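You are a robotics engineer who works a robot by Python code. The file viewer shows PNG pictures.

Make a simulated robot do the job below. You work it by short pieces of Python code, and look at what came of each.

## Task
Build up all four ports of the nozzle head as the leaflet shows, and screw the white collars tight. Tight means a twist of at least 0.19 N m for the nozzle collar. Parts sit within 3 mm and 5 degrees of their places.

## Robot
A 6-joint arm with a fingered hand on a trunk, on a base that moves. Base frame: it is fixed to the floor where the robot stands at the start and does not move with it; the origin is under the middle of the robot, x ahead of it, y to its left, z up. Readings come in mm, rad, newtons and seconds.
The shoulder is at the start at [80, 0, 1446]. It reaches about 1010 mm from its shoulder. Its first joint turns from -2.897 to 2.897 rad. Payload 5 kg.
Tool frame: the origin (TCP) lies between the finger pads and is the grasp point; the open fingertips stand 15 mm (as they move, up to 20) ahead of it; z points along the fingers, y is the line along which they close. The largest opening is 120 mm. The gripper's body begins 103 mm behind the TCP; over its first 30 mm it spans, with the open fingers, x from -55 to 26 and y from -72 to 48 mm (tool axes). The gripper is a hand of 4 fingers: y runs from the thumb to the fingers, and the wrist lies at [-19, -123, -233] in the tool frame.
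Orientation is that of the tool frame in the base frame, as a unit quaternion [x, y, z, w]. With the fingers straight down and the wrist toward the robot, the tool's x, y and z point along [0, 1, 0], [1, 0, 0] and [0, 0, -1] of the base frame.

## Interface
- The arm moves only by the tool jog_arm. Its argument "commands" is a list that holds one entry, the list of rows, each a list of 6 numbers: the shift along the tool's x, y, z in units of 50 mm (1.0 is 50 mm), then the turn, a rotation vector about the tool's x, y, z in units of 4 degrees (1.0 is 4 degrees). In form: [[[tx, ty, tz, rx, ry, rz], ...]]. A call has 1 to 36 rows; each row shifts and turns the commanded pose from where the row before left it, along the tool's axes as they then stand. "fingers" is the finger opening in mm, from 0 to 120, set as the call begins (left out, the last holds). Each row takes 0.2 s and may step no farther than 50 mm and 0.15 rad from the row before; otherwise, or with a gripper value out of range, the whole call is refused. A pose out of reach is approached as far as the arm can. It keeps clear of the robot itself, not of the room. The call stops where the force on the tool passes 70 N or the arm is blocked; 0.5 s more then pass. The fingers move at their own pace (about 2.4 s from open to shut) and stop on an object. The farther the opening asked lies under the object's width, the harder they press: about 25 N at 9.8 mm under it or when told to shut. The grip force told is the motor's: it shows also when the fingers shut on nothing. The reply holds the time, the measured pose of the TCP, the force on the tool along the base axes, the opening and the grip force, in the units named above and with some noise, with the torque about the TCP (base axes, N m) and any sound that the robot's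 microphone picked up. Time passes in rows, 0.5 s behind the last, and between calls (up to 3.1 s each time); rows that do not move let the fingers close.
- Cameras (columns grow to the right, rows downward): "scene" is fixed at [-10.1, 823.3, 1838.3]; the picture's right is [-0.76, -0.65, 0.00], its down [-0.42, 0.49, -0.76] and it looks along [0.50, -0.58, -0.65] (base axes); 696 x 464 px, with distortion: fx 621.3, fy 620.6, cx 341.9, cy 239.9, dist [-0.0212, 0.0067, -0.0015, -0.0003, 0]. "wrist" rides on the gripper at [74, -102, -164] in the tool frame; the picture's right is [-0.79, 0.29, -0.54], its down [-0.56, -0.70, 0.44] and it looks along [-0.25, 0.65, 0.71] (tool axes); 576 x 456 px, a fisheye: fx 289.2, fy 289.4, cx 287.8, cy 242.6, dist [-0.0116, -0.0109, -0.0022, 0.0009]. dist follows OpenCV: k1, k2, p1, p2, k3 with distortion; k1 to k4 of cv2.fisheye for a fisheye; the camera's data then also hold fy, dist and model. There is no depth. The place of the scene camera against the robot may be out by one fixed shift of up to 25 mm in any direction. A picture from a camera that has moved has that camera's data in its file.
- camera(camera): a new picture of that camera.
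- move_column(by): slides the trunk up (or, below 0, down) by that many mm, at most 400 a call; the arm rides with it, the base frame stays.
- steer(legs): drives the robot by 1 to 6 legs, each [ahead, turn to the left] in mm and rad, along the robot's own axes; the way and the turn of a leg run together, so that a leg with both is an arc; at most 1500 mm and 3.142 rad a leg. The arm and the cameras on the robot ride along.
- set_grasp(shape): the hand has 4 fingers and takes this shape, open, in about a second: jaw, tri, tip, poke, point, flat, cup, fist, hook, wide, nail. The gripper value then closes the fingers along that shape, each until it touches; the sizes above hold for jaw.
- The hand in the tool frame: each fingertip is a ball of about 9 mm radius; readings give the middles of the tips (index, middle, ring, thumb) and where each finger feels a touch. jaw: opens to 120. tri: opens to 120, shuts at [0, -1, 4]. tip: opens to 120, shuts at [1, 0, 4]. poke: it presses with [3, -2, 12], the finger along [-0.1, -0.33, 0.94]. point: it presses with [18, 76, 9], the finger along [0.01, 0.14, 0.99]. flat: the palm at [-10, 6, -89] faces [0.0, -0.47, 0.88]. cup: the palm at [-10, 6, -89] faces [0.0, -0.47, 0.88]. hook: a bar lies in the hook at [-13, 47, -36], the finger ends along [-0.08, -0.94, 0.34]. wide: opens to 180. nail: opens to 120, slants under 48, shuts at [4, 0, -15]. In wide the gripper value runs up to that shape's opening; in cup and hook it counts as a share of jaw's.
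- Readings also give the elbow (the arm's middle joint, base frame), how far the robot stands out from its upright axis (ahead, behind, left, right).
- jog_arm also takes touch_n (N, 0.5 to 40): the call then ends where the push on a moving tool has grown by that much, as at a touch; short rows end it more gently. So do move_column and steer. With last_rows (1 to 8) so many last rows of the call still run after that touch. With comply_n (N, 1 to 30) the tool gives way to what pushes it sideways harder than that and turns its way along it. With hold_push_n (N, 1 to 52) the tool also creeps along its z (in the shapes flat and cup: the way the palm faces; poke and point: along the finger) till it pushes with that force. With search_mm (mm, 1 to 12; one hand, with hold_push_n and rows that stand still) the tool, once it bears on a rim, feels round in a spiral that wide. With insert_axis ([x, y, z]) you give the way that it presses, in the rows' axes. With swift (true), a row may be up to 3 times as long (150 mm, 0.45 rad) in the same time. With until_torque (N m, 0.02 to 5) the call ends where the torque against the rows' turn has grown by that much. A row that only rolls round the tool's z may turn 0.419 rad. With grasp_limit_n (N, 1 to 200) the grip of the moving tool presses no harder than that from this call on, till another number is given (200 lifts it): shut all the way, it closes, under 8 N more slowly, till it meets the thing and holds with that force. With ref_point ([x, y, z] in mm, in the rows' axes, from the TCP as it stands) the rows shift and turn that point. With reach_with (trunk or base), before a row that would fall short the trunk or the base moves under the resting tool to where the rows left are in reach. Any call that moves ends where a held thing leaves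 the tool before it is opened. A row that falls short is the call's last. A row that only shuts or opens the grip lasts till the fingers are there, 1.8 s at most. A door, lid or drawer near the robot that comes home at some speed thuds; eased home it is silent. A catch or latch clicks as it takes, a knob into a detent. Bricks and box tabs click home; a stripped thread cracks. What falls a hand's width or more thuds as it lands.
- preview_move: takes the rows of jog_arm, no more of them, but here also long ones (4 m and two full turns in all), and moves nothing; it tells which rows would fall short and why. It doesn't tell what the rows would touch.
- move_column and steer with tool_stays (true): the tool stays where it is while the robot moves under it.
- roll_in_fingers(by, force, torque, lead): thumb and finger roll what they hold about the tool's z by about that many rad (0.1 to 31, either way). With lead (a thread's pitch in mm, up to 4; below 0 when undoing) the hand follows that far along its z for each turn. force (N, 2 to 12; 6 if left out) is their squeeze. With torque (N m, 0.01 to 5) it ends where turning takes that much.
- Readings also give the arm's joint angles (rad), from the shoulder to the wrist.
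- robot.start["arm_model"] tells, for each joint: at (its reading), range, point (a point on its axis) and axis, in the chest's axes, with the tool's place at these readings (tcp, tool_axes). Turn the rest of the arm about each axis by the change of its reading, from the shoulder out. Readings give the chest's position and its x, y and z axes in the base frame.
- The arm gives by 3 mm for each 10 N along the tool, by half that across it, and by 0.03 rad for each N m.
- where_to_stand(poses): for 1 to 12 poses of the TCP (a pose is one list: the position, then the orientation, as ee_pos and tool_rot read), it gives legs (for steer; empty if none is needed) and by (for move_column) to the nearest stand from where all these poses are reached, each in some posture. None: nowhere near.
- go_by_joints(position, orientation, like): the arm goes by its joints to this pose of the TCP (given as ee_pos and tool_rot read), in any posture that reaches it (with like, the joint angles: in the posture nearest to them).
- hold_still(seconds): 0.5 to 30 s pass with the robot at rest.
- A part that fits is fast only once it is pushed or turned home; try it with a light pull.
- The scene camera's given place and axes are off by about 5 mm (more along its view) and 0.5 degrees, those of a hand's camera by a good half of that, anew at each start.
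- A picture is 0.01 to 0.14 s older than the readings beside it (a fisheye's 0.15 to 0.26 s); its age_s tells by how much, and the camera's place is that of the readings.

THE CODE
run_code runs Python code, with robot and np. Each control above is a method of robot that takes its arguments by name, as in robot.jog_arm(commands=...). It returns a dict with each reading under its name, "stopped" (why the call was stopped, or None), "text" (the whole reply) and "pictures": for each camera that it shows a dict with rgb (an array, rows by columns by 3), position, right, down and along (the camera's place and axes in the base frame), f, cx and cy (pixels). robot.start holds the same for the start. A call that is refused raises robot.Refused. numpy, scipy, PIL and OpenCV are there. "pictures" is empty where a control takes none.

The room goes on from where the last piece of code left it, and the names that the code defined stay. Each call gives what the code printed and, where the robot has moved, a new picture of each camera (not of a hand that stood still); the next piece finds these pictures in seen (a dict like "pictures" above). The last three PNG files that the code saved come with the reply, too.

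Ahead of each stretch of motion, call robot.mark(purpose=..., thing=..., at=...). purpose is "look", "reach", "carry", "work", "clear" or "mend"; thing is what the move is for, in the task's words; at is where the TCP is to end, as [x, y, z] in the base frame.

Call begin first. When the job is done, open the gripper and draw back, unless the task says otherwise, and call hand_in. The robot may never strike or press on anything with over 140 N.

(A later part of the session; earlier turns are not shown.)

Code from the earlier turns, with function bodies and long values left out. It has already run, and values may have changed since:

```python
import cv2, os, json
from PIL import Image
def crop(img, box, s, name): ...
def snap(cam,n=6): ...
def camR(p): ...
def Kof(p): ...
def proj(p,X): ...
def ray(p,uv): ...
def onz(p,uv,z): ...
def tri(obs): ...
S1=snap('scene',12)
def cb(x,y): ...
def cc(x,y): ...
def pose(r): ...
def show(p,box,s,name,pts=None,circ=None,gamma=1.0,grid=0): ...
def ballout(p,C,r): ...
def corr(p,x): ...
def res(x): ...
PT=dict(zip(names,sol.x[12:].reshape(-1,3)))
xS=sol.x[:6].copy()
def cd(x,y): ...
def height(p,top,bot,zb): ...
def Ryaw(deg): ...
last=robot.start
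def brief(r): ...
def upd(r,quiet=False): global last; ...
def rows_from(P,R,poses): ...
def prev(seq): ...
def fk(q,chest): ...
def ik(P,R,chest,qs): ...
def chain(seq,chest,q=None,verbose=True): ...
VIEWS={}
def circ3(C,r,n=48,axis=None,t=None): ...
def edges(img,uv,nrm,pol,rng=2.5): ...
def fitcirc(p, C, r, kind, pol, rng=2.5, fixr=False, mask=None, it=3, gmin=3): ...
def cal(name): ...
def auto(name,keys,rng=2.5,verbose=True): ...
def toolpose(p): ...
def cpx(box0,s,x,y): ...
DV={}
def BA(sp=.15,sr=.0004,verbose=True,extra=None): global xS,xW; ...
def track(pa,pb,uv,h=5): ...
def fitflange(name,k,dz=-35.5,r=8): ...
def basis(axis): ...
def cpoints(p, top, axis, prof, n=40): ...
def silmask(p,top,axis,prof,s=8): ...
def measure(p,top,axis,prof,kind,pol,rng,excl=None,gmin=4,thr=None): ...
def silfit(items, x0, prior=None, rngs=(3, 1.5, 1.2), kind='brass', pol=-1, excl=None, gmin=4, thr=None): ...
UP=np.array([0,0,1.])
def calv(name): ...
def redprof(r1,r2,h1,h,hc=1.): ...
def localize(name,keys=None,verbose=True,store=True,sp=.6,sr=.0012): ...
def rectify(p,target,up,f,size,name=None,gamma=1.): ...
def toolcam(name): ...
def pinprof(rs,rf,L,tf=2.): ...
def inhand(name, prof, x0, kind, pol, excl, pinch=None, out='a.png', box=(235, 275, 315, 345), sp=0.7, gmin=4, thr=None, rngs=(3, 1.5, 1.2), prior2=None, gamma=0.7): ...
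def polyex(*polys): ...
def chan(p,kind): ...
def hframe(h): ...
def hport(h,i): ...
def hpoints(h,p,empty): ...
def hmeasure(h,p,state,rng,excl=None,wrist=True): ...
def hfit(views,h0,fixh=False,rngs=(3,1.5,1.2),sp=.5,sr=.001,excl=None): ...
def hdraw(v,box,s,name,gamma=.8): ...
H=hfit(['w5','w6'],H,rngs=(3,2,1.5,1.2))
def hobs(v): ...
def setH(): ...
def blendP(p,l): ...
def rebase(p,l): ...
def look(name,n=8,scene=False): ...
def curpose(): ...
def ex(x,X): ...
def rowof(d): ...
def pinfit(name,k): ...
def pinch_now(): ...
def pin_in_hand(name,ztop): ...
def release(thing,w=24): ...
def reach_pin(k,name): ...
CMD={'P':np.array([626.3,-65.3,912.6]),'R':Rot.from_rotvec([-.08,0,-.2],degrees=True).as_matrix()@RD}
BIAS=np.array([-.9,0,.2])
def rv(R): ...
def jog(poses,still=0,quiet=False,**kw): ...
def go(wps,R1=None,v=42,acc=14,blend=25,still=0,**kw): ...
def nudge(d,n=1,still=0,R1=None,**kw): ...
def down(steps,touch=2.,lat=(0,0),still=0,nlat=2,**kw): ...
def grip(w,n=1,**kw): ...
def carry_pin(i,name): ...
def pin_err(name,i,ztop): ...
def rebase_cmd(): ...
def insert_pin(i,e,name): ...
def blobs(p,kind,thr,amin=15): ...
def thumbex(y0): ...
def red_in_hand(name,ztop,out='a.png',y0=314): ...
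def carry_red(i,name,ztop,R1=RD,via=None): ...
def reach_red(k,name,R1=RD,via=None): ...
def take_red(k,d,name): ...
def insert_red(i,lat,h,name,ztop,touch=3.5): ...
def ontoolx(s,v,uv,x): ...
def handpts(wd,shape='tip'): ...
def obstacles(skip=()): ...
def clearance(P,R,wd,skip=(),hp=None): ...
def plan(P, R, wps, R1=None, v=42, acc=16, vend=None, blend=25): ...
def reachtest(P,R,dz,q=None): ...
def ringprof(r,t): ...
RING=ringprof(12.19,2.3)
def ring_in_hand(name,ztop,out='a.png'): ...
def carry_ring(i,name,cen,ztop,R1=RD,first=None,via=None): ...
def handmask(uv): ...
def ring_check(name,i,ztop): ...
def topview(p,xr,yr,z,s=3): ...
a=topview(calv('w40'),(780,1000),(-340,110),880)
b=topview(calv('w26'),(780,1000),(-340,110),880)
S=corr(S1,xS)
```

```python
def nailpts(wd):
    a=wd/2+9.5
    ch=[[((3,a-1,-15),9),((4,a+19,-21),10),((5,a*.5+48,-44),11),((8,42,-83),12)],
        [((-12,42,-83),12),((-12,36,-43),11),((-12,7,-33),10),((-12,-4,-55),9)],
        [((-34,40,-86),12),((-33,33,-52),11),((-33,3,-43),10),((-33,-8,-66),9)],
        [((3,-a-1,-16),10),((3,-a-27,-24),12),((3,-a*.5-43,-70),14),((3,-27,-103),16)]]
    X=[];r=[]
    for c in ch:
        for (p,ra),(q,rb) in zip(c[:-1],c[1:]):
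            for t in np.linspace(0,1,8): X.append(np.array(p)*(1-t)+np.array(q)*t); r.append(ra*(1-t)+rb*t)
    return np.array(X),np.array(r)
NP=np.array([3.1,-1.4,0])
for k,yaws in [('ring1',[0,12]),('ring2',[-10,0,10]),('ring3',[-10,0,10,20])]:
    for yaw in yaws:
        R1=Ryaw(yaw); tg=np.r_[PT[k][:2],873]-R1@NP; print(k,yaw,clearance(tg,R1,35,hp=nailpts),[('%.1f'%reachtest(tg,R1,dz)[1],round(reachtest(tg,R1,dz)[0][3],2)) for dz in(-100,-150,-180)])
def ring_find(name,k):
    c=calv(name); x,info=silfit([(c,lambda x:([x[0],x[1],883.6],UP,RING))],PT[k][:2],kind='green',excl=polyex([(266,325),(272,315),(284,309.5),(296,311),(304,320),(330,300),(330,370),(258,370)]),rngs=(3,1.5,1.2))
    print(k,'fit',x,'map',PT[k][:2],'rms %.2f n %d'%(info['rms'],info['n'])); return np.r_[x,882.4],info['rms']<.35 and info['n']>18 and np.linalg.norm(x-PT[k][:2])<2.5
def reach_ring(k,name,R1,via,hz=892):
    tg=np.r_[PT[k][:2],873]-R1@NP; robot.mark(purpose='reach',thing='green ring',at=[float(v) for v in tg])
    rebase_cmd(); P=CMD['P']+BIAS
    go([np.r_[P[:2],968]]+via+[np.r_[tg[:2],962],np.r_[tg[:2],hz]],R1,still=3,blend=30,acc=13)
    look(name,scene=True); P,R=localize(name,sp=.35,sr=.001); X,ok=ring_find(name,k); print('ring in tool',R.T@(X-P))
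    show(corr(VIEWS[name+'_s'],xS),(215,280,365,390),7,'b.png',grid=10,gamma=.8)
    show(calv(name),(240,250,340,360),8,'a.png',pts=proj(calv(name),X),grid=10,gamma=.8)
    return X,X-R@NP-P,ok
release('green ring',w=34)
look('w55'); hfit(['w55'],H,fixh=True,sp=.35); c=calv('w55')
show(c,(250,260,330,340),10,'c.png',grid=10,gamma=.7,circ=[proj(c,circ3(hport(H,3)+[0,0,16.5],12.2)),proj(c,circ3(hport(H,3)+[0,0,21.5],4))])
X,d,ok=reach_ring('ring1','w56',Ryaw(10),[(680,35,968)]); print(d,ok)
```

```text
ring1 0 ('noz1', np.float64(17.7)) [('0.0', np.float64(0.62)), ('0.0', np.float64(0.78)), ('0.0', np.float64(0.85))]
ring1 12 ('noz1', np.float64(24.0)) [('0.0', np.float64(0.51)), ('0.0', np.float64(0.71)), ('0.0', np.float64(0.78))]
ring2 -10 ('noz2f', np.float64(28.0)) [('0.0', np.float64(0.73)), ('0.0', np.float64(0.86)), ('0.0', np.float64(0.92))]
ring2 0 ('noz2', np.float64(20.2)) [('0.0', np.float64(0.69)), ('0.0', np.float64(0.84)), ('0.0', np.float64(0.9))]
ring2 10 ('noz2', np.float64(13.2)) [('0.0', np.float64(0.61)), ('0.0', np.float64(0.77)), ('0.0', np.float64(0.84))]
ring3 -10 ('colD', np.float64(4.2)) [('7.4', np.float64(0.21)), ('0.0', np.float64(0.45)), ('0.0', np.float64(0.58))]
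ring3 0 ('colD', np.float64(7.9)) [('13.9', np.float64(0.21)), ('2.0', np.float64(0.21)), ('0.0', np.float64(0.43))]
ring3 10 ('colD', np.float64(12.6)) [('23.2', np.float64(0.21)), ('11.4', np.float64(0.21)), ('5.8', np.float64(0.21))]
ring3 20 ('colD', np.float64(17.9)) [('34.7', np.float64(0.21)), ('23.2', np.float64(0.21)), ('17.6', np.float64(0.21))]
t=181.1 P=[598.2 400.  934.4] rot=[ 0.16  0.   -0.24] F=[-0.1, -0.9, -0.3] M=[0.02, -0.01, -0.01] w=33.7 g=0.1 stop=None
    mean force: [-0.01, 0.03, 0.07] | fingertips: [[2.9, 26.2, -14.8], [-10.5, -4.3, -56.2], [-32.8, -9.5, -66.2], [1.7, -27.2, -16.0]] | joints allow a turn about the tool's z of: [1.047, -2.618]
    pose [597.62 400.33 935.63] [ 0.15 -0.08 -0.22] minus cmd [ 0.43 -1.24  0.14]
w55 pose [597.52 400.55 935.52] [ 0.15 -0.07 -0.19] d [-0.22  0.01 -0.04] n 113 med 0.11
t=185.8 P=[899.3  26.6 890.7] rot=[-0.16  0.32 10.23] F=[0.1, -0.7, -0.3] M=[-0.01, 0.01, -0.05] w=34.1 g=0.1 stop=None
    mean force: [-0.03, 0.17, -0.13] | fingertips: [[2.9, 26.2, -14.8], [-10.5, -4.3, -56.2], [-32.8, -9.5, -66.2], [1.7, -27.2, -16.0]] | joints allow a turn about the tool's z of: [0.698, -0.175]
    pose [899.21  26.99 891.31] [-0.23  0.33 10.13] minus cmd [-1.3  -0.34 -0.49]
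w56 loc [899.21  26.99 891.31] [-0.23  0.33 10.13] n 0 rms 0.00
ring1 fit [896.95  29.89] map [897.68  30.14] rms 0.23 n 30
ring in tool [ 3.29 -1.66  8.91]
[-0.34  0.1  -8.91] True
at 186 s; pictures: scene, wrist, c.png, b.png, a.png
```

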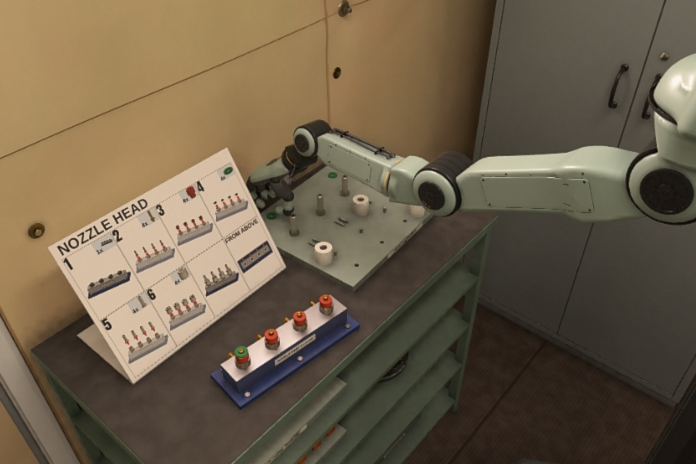

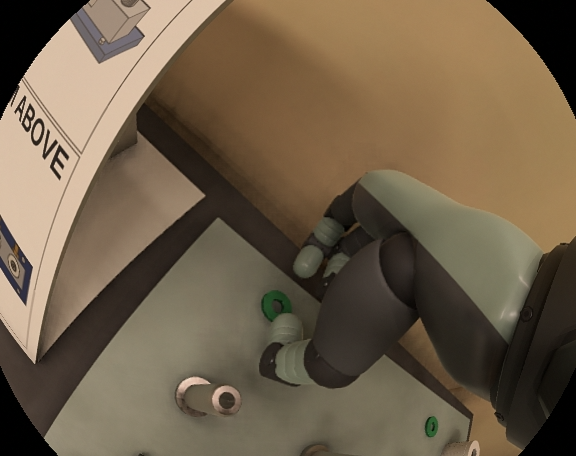

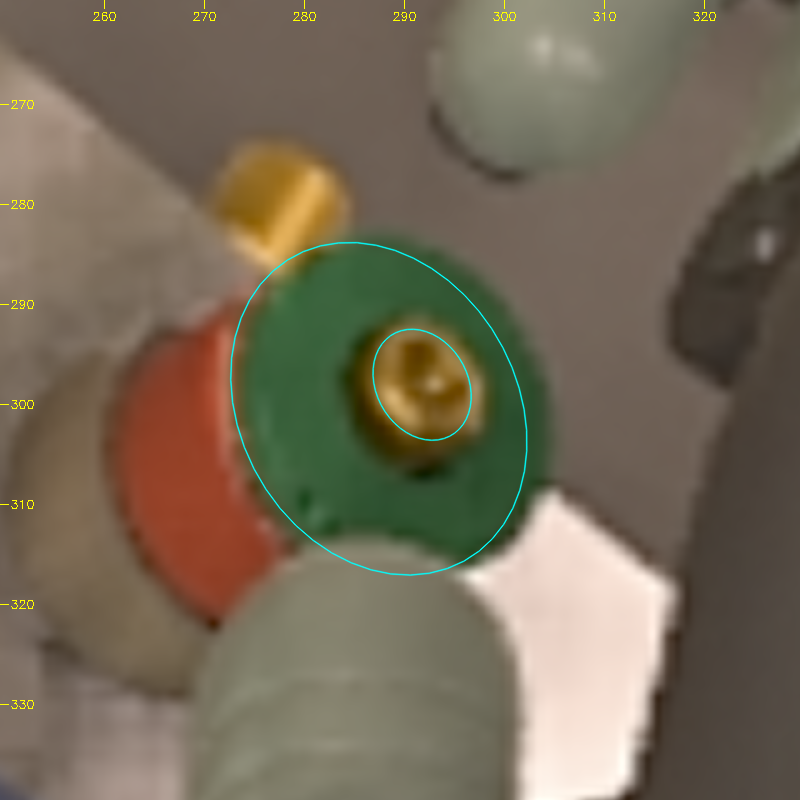

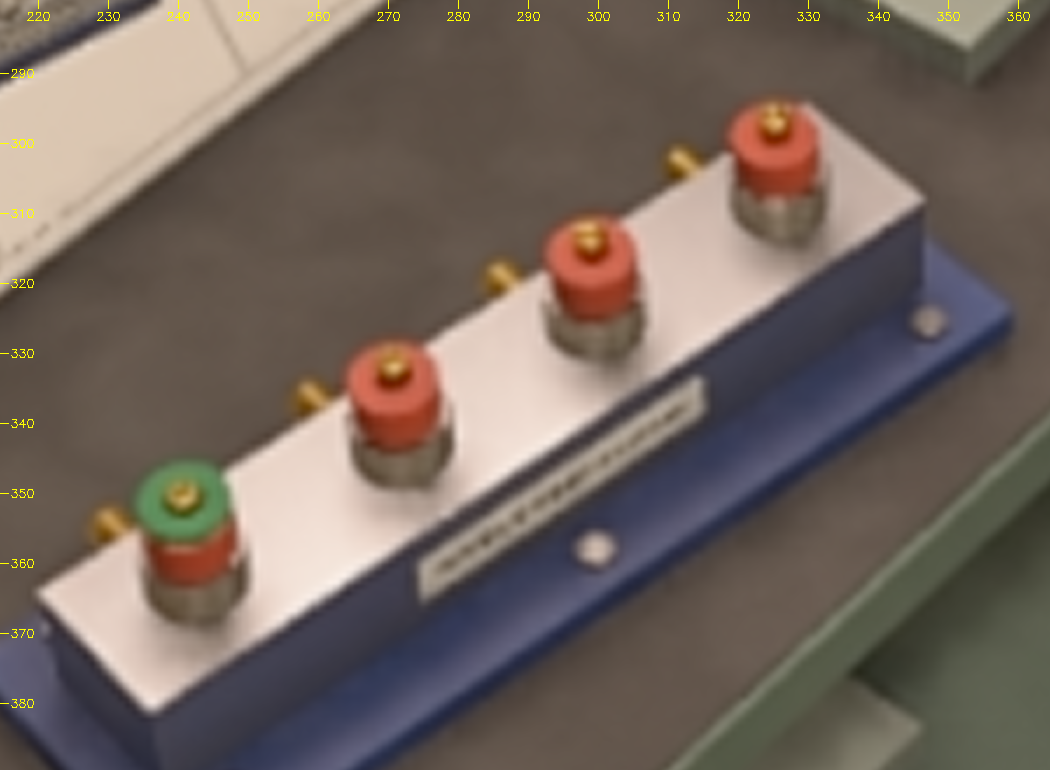

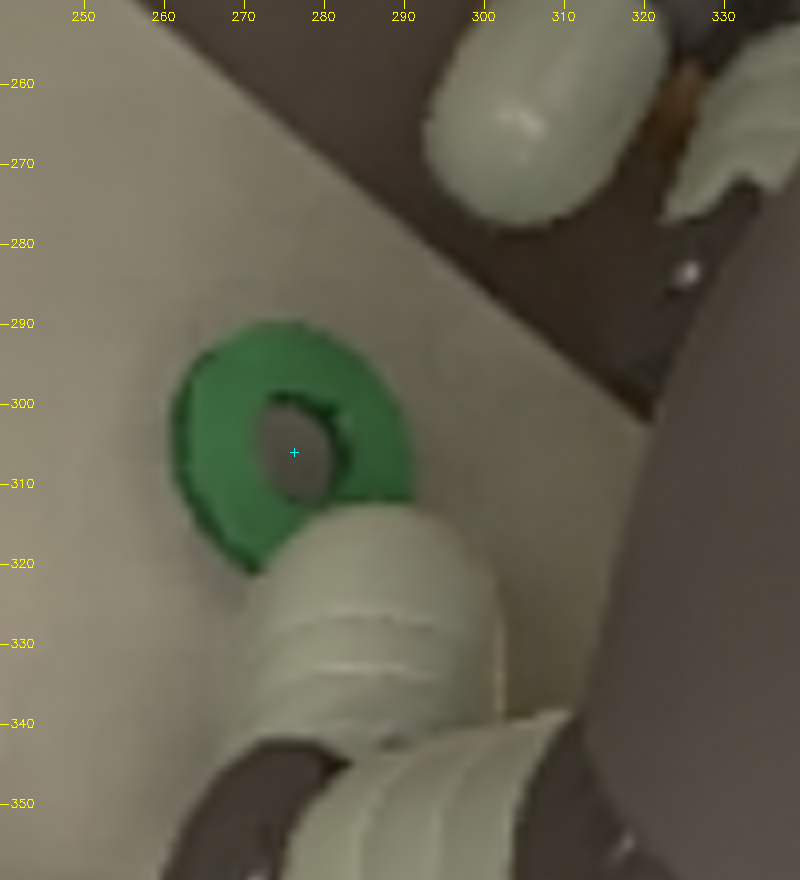

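```python
def take_ring(k,X,d,name):
    rebase_cmd(); h=curpose()[0][2]-873
    n=int((h-6)//3); down([3]*n+[1.3]*int((h-3*n+4)/1.3),touch=3,lat=d[:2])
    look(name); P,R=localize(name,sp=.4,sr=.001)
    c=toolcam(name); x,info=silfit([(c,lambda x:([x[0],x[1],-10.5],-UP,RING))],(R.T@(X-P))[:2],kind='green',excl=polyex([(266,325),(272,315),(284,309.5),(296,311),(304,320),(330,300),(330,370),(258,370)]),rngs=(3,1.5,1.2))
    print('ring in tool',x,'rms %.2f n %d'%(info['rms'],info['n']),'by map',R.T@(X-P))
    assert last['stopped'] and abs(P[2]-873)<2.5 and np.linalg.norm(x-NP[:2])<2.6
    cx=x[0]-NP[0]; nudge(R@np.array([cx if abs(cx)>.5 else 0,0,0]),n=1,still=7,fingers=0,grasp_limit_n=5,hold_push_n=3)
    look(name+'g'); assert last['gripper_force']>3 and 12<last['width']<24
    cen,dd=ring_in_hand(name+'g',-9.3,out='b.png'); return cen
cen=take_ring('ring1',X,d,'w57')
```

```text
t=188.7 P=[899.3  27.2 872.7] rot=[-0.08  0.24 10.14] F=[0.0, 0.9, 0.8] M=[0.01, -0.03, 0.01] w=34.1 g=0.0 stop=stopped in row 11: the force on the tool changed by as much as was asked; the commanded pose now lies on the row's line, as far along as the tool got
    fingertips: [[2.9, 26.2, -14.8], [-10.5, -4.3, -56.2], [-32.8, -9.5, -66.2], [1.7, -27.2, -16.0]] | touch: [[8.4, 21.1, -5.7], -, -, -] | joints allow a turn about the tool's z of: [0.698, -0.175] | stopped in row 11: the force on the tool changed by as much as was asked; the commanded pose now lies on the row's line, as far along as the tool got
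    pose [898.44  27.2  872.83] [-0.18  0.11 10.16] minus cmd [-0.88  0.11  0.2 ]
w57 loc [898.44  27.2  872.83] [-0.18  0.11 10.16] n 0 rms 0.00
ring in tool [ 2.77 -1.39] rms 0.28 n 35 by map [ 2.89 -1.02 -9.58]
t=191.7 P=[898.4  26.2 874. ] rot=[-0.08  0.24 10.14] F=[-0.7, 0.0, 4.2] M=[0.07, 0.01, 0.01] w=16.7 g=4.9 stop=None
    mean force: [-0.83, -0.29, 3.12] | fingertips: [[4.5, 16.6, -14.5], [-11.2, -4.7, -67.6], [-32.6, -5.9, -76.0], [3.1, -21.4, -15.5]] | touch: [[0.4, 10.1, -7.0], -, -, [5.4, -14.0, -8.0]] | joints allow a turn about the tool's z of: [0.698, -0.175]
    pose [897.98  25.93 873.34] [-0.16  0.22 10.11] minus cmd [-1.34 -1.16  0.2 ]
w57g top [ 2.99 -2.27 -9.3 ] bottom [ 3.01 -2.14 -7.01] lean deg [0.34 3.19] rms 0.16 n 21
pinch [  3.35  -2.17 -11.25] hole (array([ 3.67, -1.63, -8.15]), np.float64(4.24), np.float64(0.56))
at 192 s; pictures: scene, wrist, b.png
```

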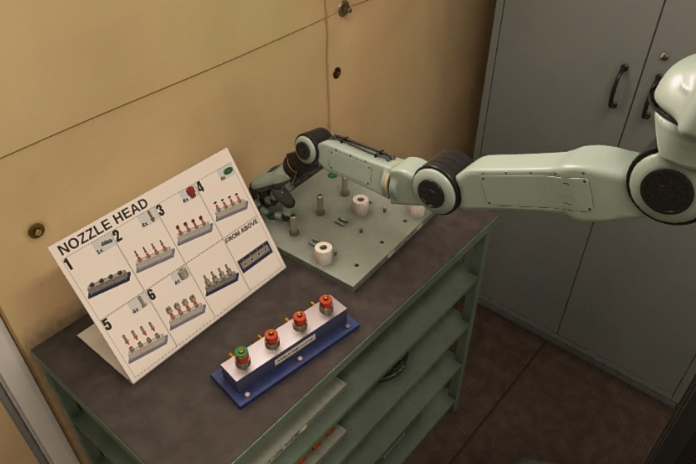

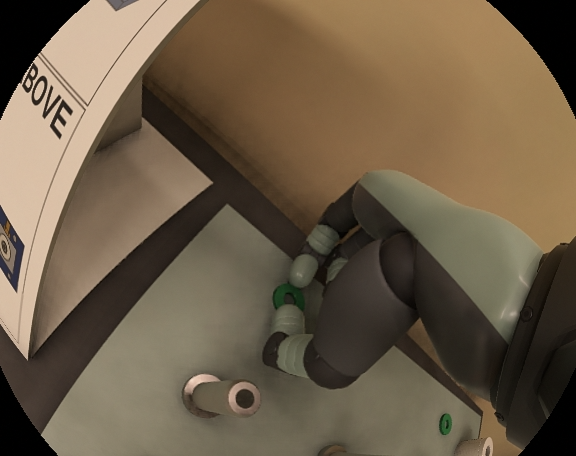

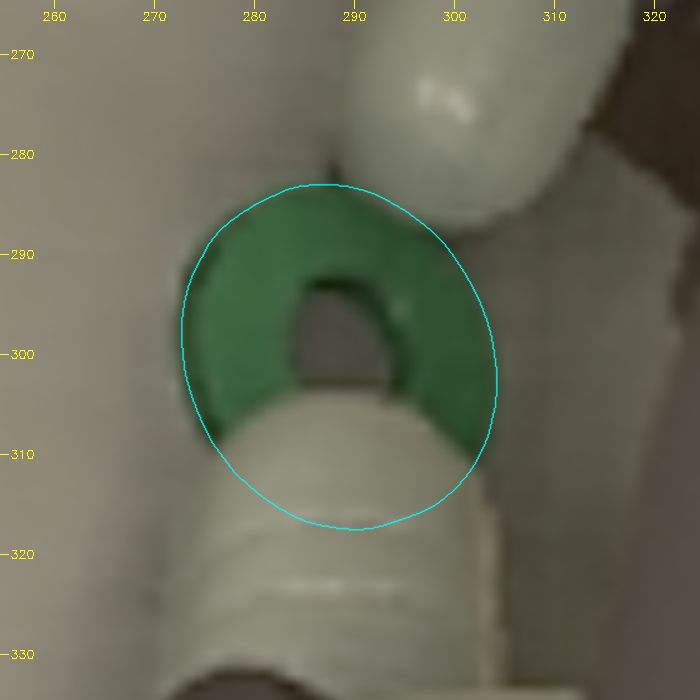

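```python
AIM=np.array([0,-.3])
def ring_line_up(i,e,name,ztop):
    h=e[2]-2.2
    if h>1.5:
        n=max(2,int(round(h/2))); rebase_cmd(); down([h/n]*n,touch=None,lat=AIM-e[:2]-[0,.3],still=3)
        e=ring_check(name,i,ztop)
    return e
e,cen=carry_ring(2,'w58',cen,-9.3,first=True,via=[(680,35,968)])
c=calv('w58'); u=proj(c,hport(H,3))[0]
show(c,(u[0]-30,u[1]-40,u[0]+40,u[1]+25),12,'b.png',grid=10,gamma=.8,circ=[proj(c,circ3(hport(H,3)+[0,0,18],12.2))])
assert np.linalg.norm(e[:2])<6 and last['gripper_force']>3 and last['width']>12
e=ring_line_up(2,e,'w59',-9.3)
```

```text
t=197.1 P=[586.6 334.3 946. ] rot=[0.16 0.   0.08] F=[0.0, 0.5, 0.1] M=[-0.01, -0.01, -0.02] w=15.9 g=4.9 stop=None
    mean force: [-0.08, -0.14, -0.24] | fingertips: [[4.5, 16.6, -14.5], [-10.8, -3.9, -66.8], [-32.6, -5.9, -76.0], [3.1, -21.4, -15.5]] | touch: [[0.3, 9.9, -6.8], -, -, [6.3, -14.6, -7.5]] | joints allow a turn about the tool's z of: [0.698, -2.094]
    pose [587.02 333.67 946.7 ] [ 0.04 -0.01 -0.07] minus cmd [-1.41  0.49 -0.68]
w58 pose [587.21 333.1  947.01] [ 0.03 -0.02 -0.06] d [0.61 0.08 0.03] n 127 med 0.10
w58 top [ 3.83 -2.99 -9.3 ] bottom [ 3.81 -2.87 -7.  ] lean deg [-0.52  2.99] rms 0.10 n 22
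pinch [  3.55  -2.37 -11.07] hole (array([ 4.51, -2.21, -8.15]), np.float64(3.62), np.float64(0.36))
ring bottom - stem top [-1.05  0.15  5.43] lean in base [ 3.01 -0.5 ]
t=198.1 P=[589.7 331.8 943.2] rot=[0.16 0.   0.08] F=[0.3, -0.9, 0.3] M=[0.0, -0.02, 0.02] w=15.9 g=5.1 stop=None
    mean force: [-0.22, 0.06, 0.27] | fingertips: [[4.5, 16.6, -14.5], [-10.8, -3.9, -66.8], [-32.6, -5.9, -76.0], [3.1, -21.4, -15.5]] | touch: [[1.8, 10.0, -7.0], -, -, [6.0, -14.9, -6.8]] | joints allow a turn about the tool's z of: [0.698, -2.094]
    pose [588.65 332.49 944.08] [ 0.14  0.   -0.01] minus cmd [ 0.13 -0.43  0.71]
w59 pose [588.68 332.38 944.04] [ 0.14 -0.   -0.01] d [0.05 0.07 0.08] n 128 med 0.11
w59 top [ 3.85 -3.02 -9.3 ] bottom [ 3.85 -2.89 -7.  ] lean deg [-0.09  3.27] rms 0.07 n 22
pinch [  3.85  -2.42 -10.95] hole (array([ 4.34, -1.94, -8.15]), np.float64(3.65), np.float64(0.32))
ring bottom - stem top [ 0.4  -0.56  2.47]
at 198 s; pictures: scene, wrist, c.png, b.png, a.png
```

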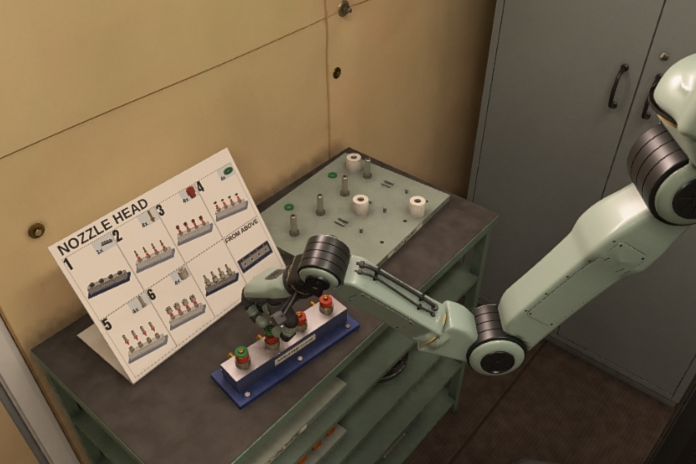

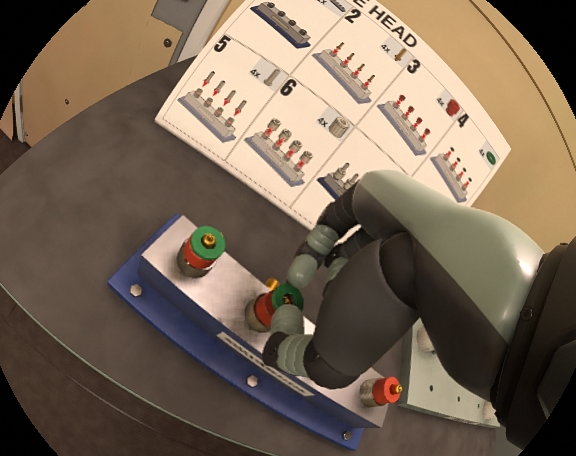

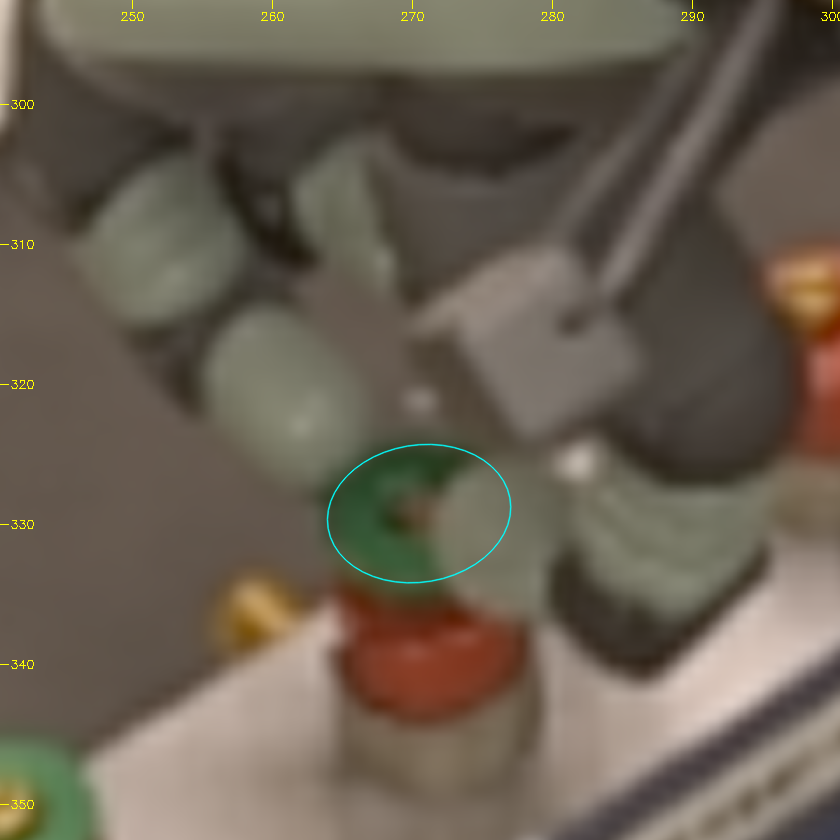

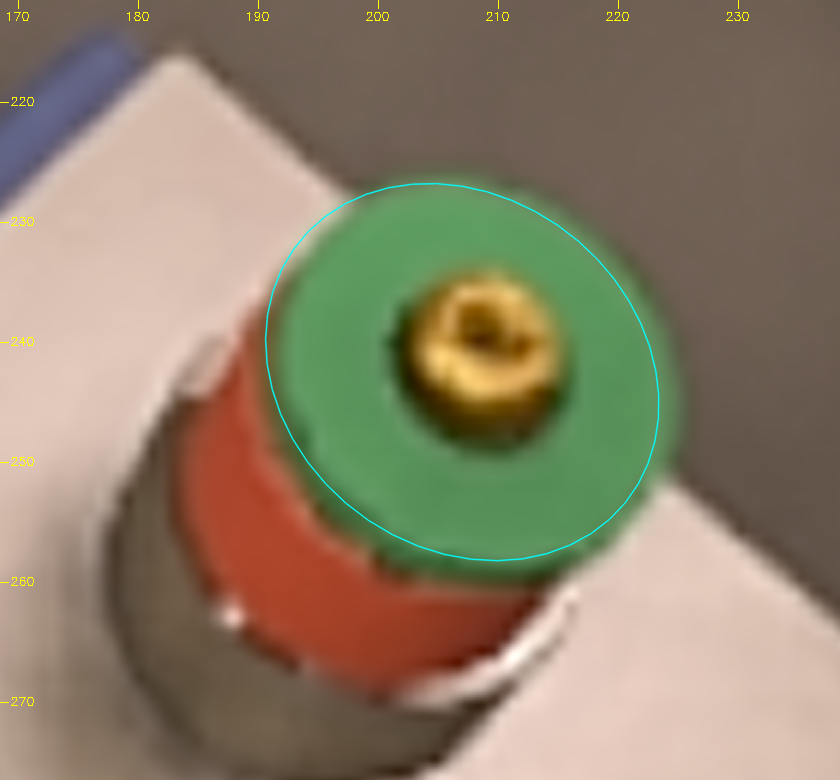

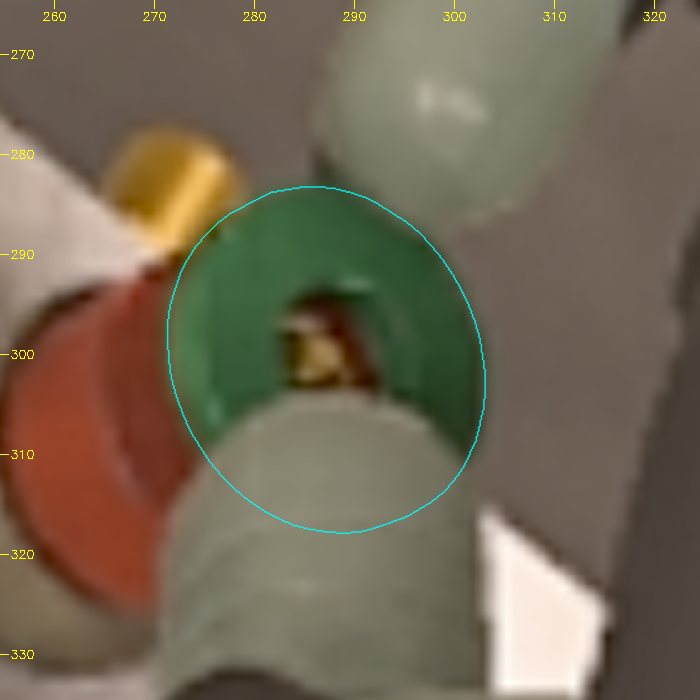

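```python
def ring_down(i,e,name,ztop):
    rebase_cmd(); down([1.0]*5+[1.3]*7,touch=2.5,lat=(AIM-e[:2])*.9-[0,.1])
    return ring_check(name,i,ztop)
e=ring_down(2,e,'w60',-9.3)
```

```text
t=200.4 P=[589.6 333.7 934.3] rot=[0.16 0.   0.08] F=[-0.5, -0.8, 0.2] M=[0.03, -0.01, 0.02] w=16.0 g=4.9 stop=stopped in row 9: the force on the tool changed by as much as was asked; the commanded pose now lies on the row's line, as far along as the tool got
    fingertips: [[4.5, 16.6, -14.5], [-10.8, -3.9, -66.8], [-32.6, -5.9, -76.0], [3.1, -21.4, -15.5]] | touch: [[1.1, 10.4, -7.5], -, -, [6.3, -14.4, -7.2]] | joints allow a turn about the tool's z of: [0.873, -2.094] | stopped in row 9: the force on the tool changed by as much as was asked; the commanded pose now lies on the row's line, as far along as the tool got
    pose [588.72 333.97 935.8 ] [ 0.09 -0.08  0.06] minus cmd [-0.02  1.35  0.2 ]
w60 pose [589.27 333.41 936.01] [ 0.11 -0.11  0.02] d [ 0.68 -0.13  0.34] n 122 med 0.11
w60 top [ 3.73 -3.02 -9.3 ] bottom [ 3.71 -2.85 -7.01] lean deg [-0.63  4.25] rms 0.12 n 22
pinch [  3.75  -2.2  -11.18] hole (array([ 1.64, -2.24, -8.16]), np.float64(6.18), np.float64(0.26))
ring bottom - stem top [ 1.    0.34 -5.56]
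at 200 s; pictures: scene, wrist, a.png
```

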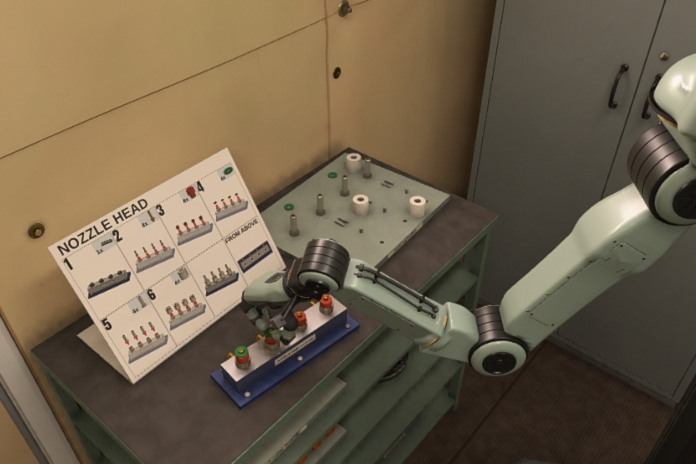

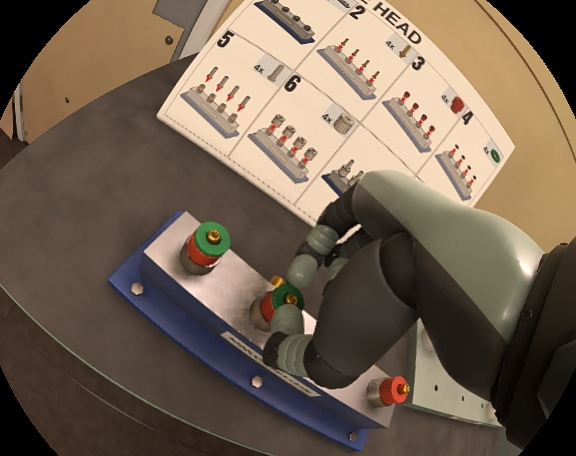

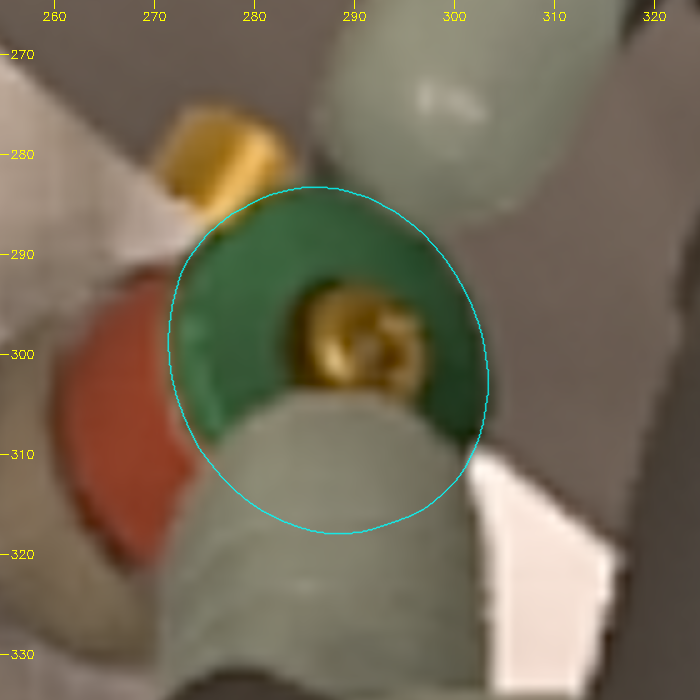

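```python
release('green ring',w=34)
X,d,ok=reach_ring('ring2','w61',Ryaw(-8),[(690,15,968)]); print(d,ok)
assert ok and np.linalg.norm(d[:2])<5
cen=take_ring('ring2',X,d,'w62')
```

```text
t=201.9 P=[590.5 334.2 935.3] rot=[0.16 0.   0.08] F=[0.4, 0.0, 0.0] M=[0.04, -0.02, 0.01] w=33.4 g=0.1 stop=None
    mean force: [0.01, -0.05, 0.31] | fingertips: [[3.4, 25.7, -14.1], [-12.1, -4.6, -56.2], [-33.3, -8.3, -65.8], [3.2, -27.2, -15.7]] | joints allow a turn about the tool's z of: [0.873, -2.094]
    pose [589.86 333.49 935.86] [ 0.1  -0.07  0.03] minus cmd [1.12 0.87 0.26]
t=206.3 P=[890.6 -26.4 891. ] rot=[-0.16  0.   -7.87] F=[0.3, -0.2, -0.8] M=[-0.01, 0.01, -0.01] w=34.0 g=0.0 stop=None
    mean force: [0.1, 0.19, -0.09] | fingertips: [[2.9, 25.9, -13.8], [-11.0, -3.6, -55.9], [-33.3, -8.3, -65.8], [3.2, -27.2, -15.7]] | joints allow a turn about the tool's z of: [0.698, -0.524]
    pose [890.72 -25.92 892.02] [-0.21 -0.01 -7.88] minus cmd [-0.84  0.8   0.22]
w61 loc [890.72 -25.92 892.02] [-0.21 -0.01 -7.88] n 0 rms 0.00
ring2 fit [890.61 -24.43] map [889.7  -23.46] rms 0.29 n 29
ring in tool [ 1.5  -0.31  9.61]
[ 0.86 -1.77 -9.6 ] True
t=209.1 P=[891.6 -27.6 872.7] rot=[-0.16 -0.16 -7.87] F=[0.5, 0.5, 1.3] M=[0.04, -0.04, -0.03] w=34.3 g=0.1 stop=stopped in row 11: the force on the tool changed by as much as was asked; the commanded pose now lies on the row's line, as far along as the tool got
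    fingertips: [[2.8, 26.0, -14.7], [-11.0, -3.6, -55.9], [-33.3, -8.3, -65.8], [3.2, -27.2, -15.7]] | touch: [[8.6, 21.0, -4.7], -, -, -] | joints allow a turn about the tool's z of: [0.524, -0.524] | stopped in row 11: the force on the tool changed by as much as was asked; the commanded pose now lies on the row's line, as far along as the tool got
    pose [891.21 -28.15 873.16] [-0.37  0.01 -7.93] minus cmd [-0.81 -0.45  0.2 ]
w62 loc [891.21 -28.15 873.16] [-0.37  0.01 -7.93] n 0 rms 0.00
ring in tool [ 3.88 -2.35] rms 0.29 n 34 by map [ 3.54 -1.1  -9.27]
t=212.1 P=[890.3 -28.4 872.7] rot=[-0.16  0.   -7.87] F=[-1.8, 0.3, 2.2] M=[0.01, 0.0, 0.0] w=16.8 g=5.2 stop=None
    mean force: [-0.95, 0.1, 2.94] | fingertips: [[4.5, 16.1, -14.5], [-11.3, -3.2, -66.9], [-33.0, -6.6, -75.6], [3.1, -21.6, -16.1]] | touch: [[1.2, 9.2, -6.9], -, -, [-0.4, -13.8, -8.3]] | joints allow a turn about the tool's z of: [0.524, -0.524]
    pose [890.56 -27.3  873.23] [-0.36 -0.06 -7.94] minus cmd [-1.5   0.08  0.2 ]
w62g top [ 2.89 -2.26 -9.3 ] bottom [ 2.84 -2.16 -7.  ] lean deg [-1.11  2.43] rms 0.13 n 22
pinch [  2.1   -2.53 -11.45] hole (array([ 3.25, -1.81, -8.15]), np.float64(4.25), np.float64(0.25))
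at 212 s; pictures: scene, wrist, a.png, b.png
```

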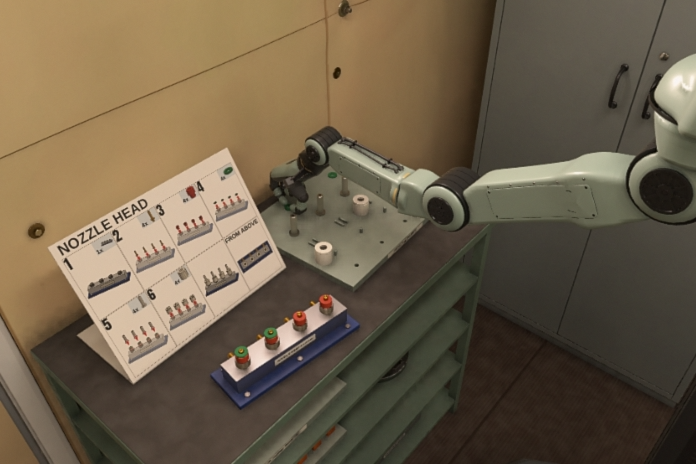

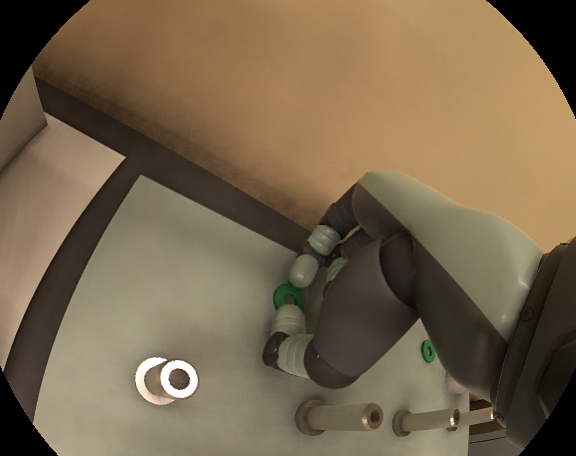

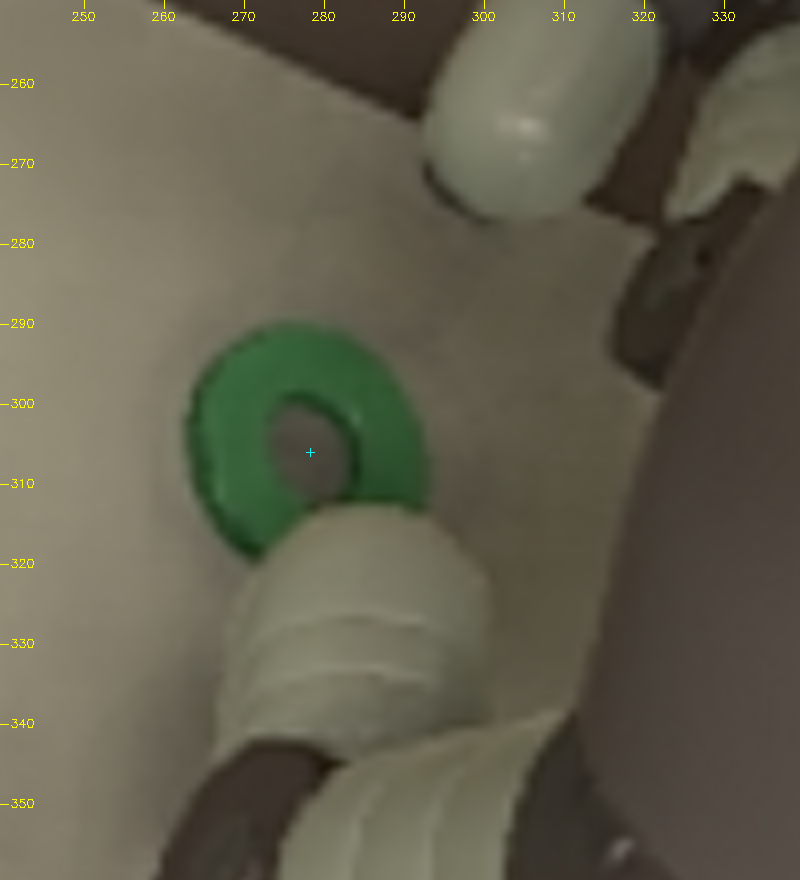

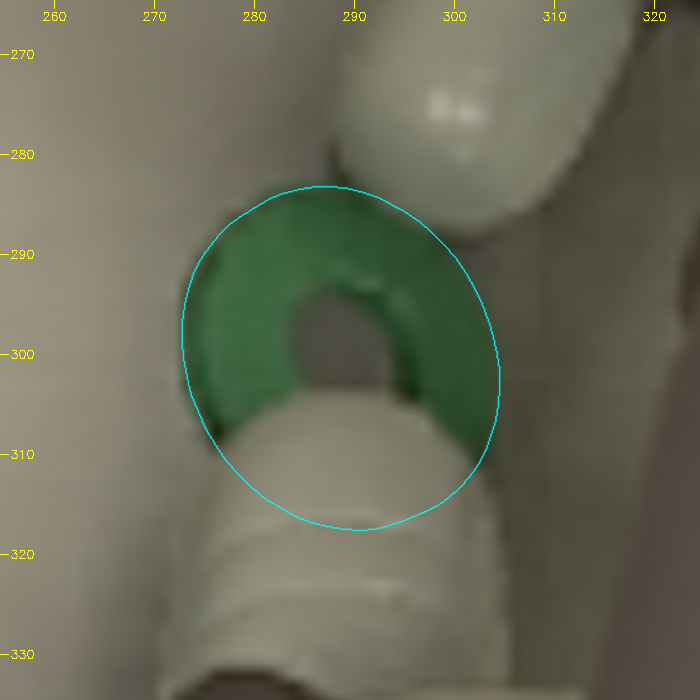

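```python
e,cen=carry_ring(1,'w63',cen,-9.3,first=True,via=[(680,20,968)])
c=calv('w63'); u=proj(c,hport(H,2))[0]
show(c,(u[0]-30,u[1]-40,u[0]+40,u[1]+25),12,'b.png',grid=10,gamma=.8,circ=[proj(c,circ3(hport(H,2)+[0,0,18],12.4))])
assert np.linalg.norm(e[:2])<6 and last['gripper_force']>3 and last['width']>12
e=ring_line_up(1,e,'w64',-9.3)
```

```text
t=216.9 P=[579.3 266.2 948. ] rot=[ 0.57  0.24 -0.16] F=[0.2, -0.2, 0.2] M=[0.0, -0.01, 0.0] w=16.1 g=4.6 stop=None
    mean force: [0.05, 0.18, 0.35] | fingertips: [[5.3, 15.8, -14.5], [-11.3, -3.2, -66.9], [-33.0, -6.6, -75.6], [3.1, -21.6, -16.1]] | touch: [[-0.8, 9.3, -7.1], -, -, [-1.3, -14.5, -5.6]] | joints allow a turn about the tool's z of: [0.698, -1.745]
    pose [579.57 266.72 949.  ] [ 0.48  0.3  -0.12] minus cmd [0.73 0.81 1.62]
w63 pose [579.91 266.91 948.82] [ 0.5   0.29 -0.12] d [-0.11 -0.21  0.29] n 127 med 0.11
w63 top [ 3.86 -3.21 -9.31] bottom [ 3.5  -3.06 -7.04] lean deg [-9.17  3.88] rms 0.17 n 25
pinch [  1.58  -2.75 -10.82] hole (array([ 4.  , -2.92, -8.17]), np.float64(4.49), np.float64(0.23))
ring bottom - stem top [1.1  1.15 7.31] lean in base [ 3.52 -8.55]
t=218.3 P=[579.8 262.6 943.7] rot=[ 0.57  0.24 -0.16] F=[-0.4, -0.1, -1.0] M=[-0.01, 0.02, -0.01] w=16.1 g=5.3 stop=None
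    mean force: [-0.19, -0.16, -0.21] | fingertips: [[5.3, 15.8, -14.5], [-11.3, -3.2, -66.9], [-33.0, -6.6, -75.6], [3.1, -21.6, -16.1]] | touch: [[0.2, 8.6, -7.4], -, -, [-2.0, -13.4, -6.4]] | joints allow a turn about the tool's z of: [0.698, -1.745]
    pose [579.44 264.47 943.95] [ 0.4   0.26 -0.2 ] minus cmd [ 0.53 -0.5   0.16]
w64 pose [579.12 264.75 943.88] [ 0.43  0.29 -0.18] d [-0.2   0.11 -0.23] n 126 med 0.12
w64 top [ 3.9  -3.13 -9.31] bottom [ 3.52 -3.   -7.04] lean deg [-9.61  3.27] rms 0.14 n 25
pinch [  1.65  -2.65 -11.1 ] hole (array([ 4.21, -3.  , -8.17]), np.float64(4.3), np.float64(0.2))
ring bottom - stem top [ 0.38 -0.97  2.37]
at 218 s; pictures: scene, wrist, c.png, b.png, a.png
```

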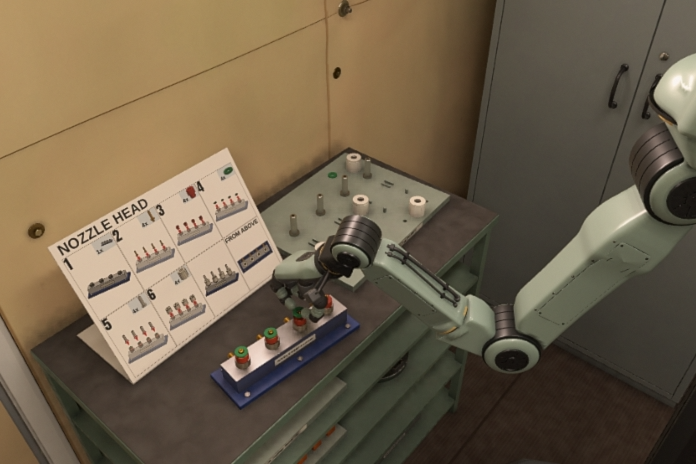

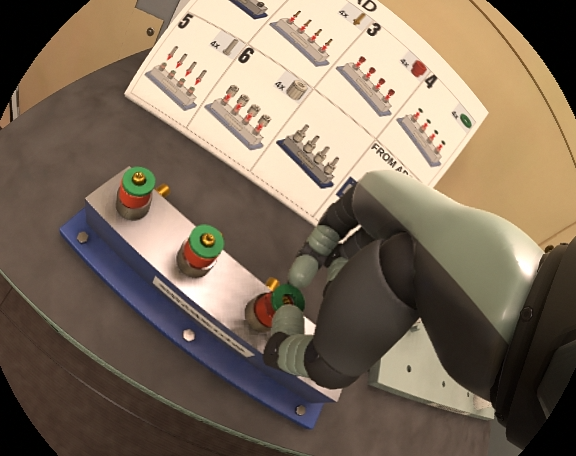

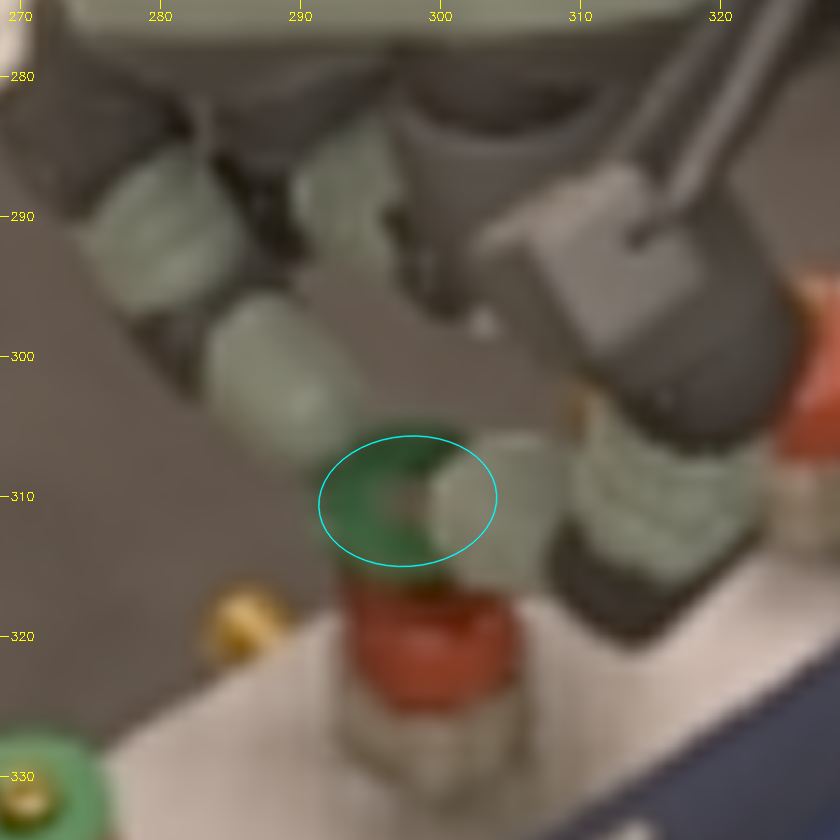

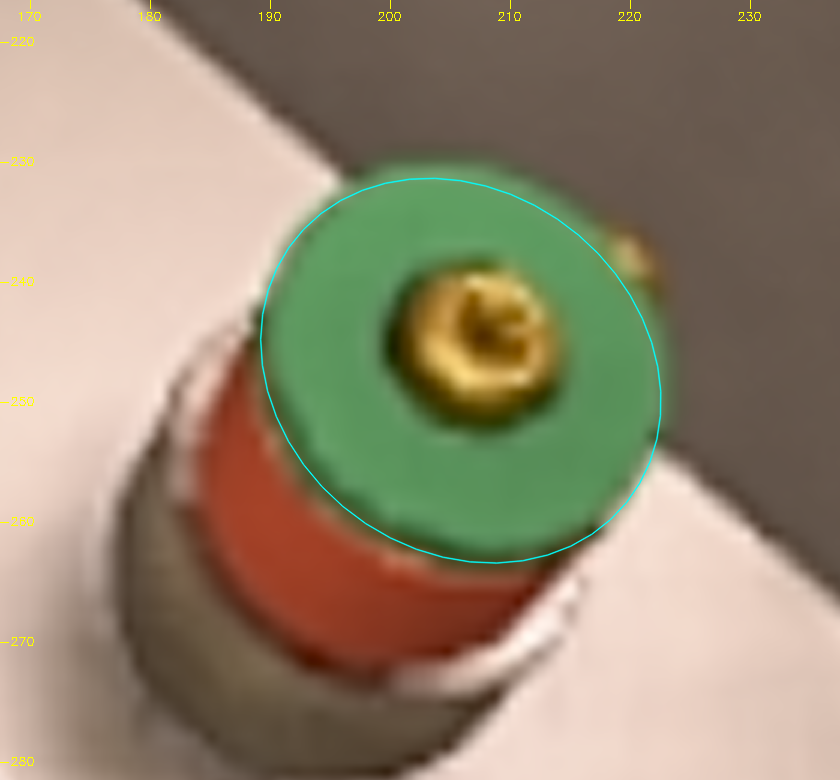

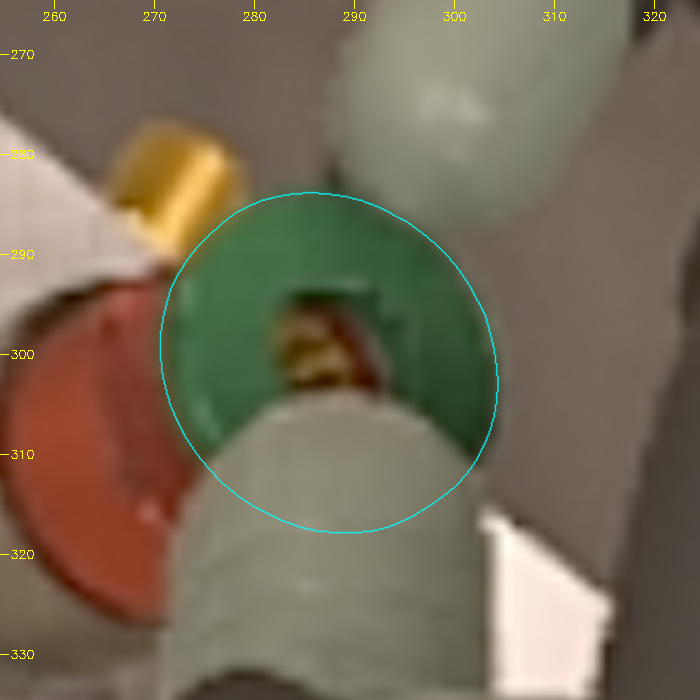

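```python
rebase_cmd(); down([.3,.5]+[1.0]*4+[1.3]*7,touch=2.5,lat=(-.8,.8))
e=ring_check('w65',1,-8.9)
```

```text
t=221.0 P=[577.8 265.3 935.3] rot=[ 0.73  0.4  -0.08] F=[0.4, 0.9, -0.3] M=[0.05, 0.01, 0.02] w=16.0 g=4.8 stop=stopped in row 11: the force on the tool changed by as much as was asked; the commanded pose now lies on the row's line, as far along as the tool got
    fingertips: [[5.4, 16.1, -14.1], [-11.3, -3.2, -66.9], [-33.0, -6.6, -75.6], [3.1, -20.3, -16.7]] | touch: [[0.2, 8.6, -8.4], -, -, [-1.5, -14.3, -6.8]] | joints allow a turn about the tool's z of: [0.698, -1.92] | stopped in row 11: the force on the tool changed by as much as was asked; the commanded pose now lies on the row's line, as far along as the tool got
    pose [577.41 265.96 935.5 ] [ 0.58  0.3  -0.04] minus cmd [-1.68  0.69  0.2 ]
w65 pose [577.57 265.77 935.64] [ 0.59  0.27 -0.08] d [ 0.21 -0.07  0.04] n 122 med 0.11
w65 top [ 3.76 -2.37 -8.9 ] bottom [ 3.69 -2.2  -6.61] lean deg [-1.77  4.06] rms 0.13 n 22
pinch [  1.8   -2.48 -11.5 ] hole (array([ 1.3 , -1.28, -7.75]), np.float64(6.83), np.float64(0.52))
ring bottom - stem top [-0.4   0.05 -6.29]
at 221 s; pictures: scene, wrist, a.png
```

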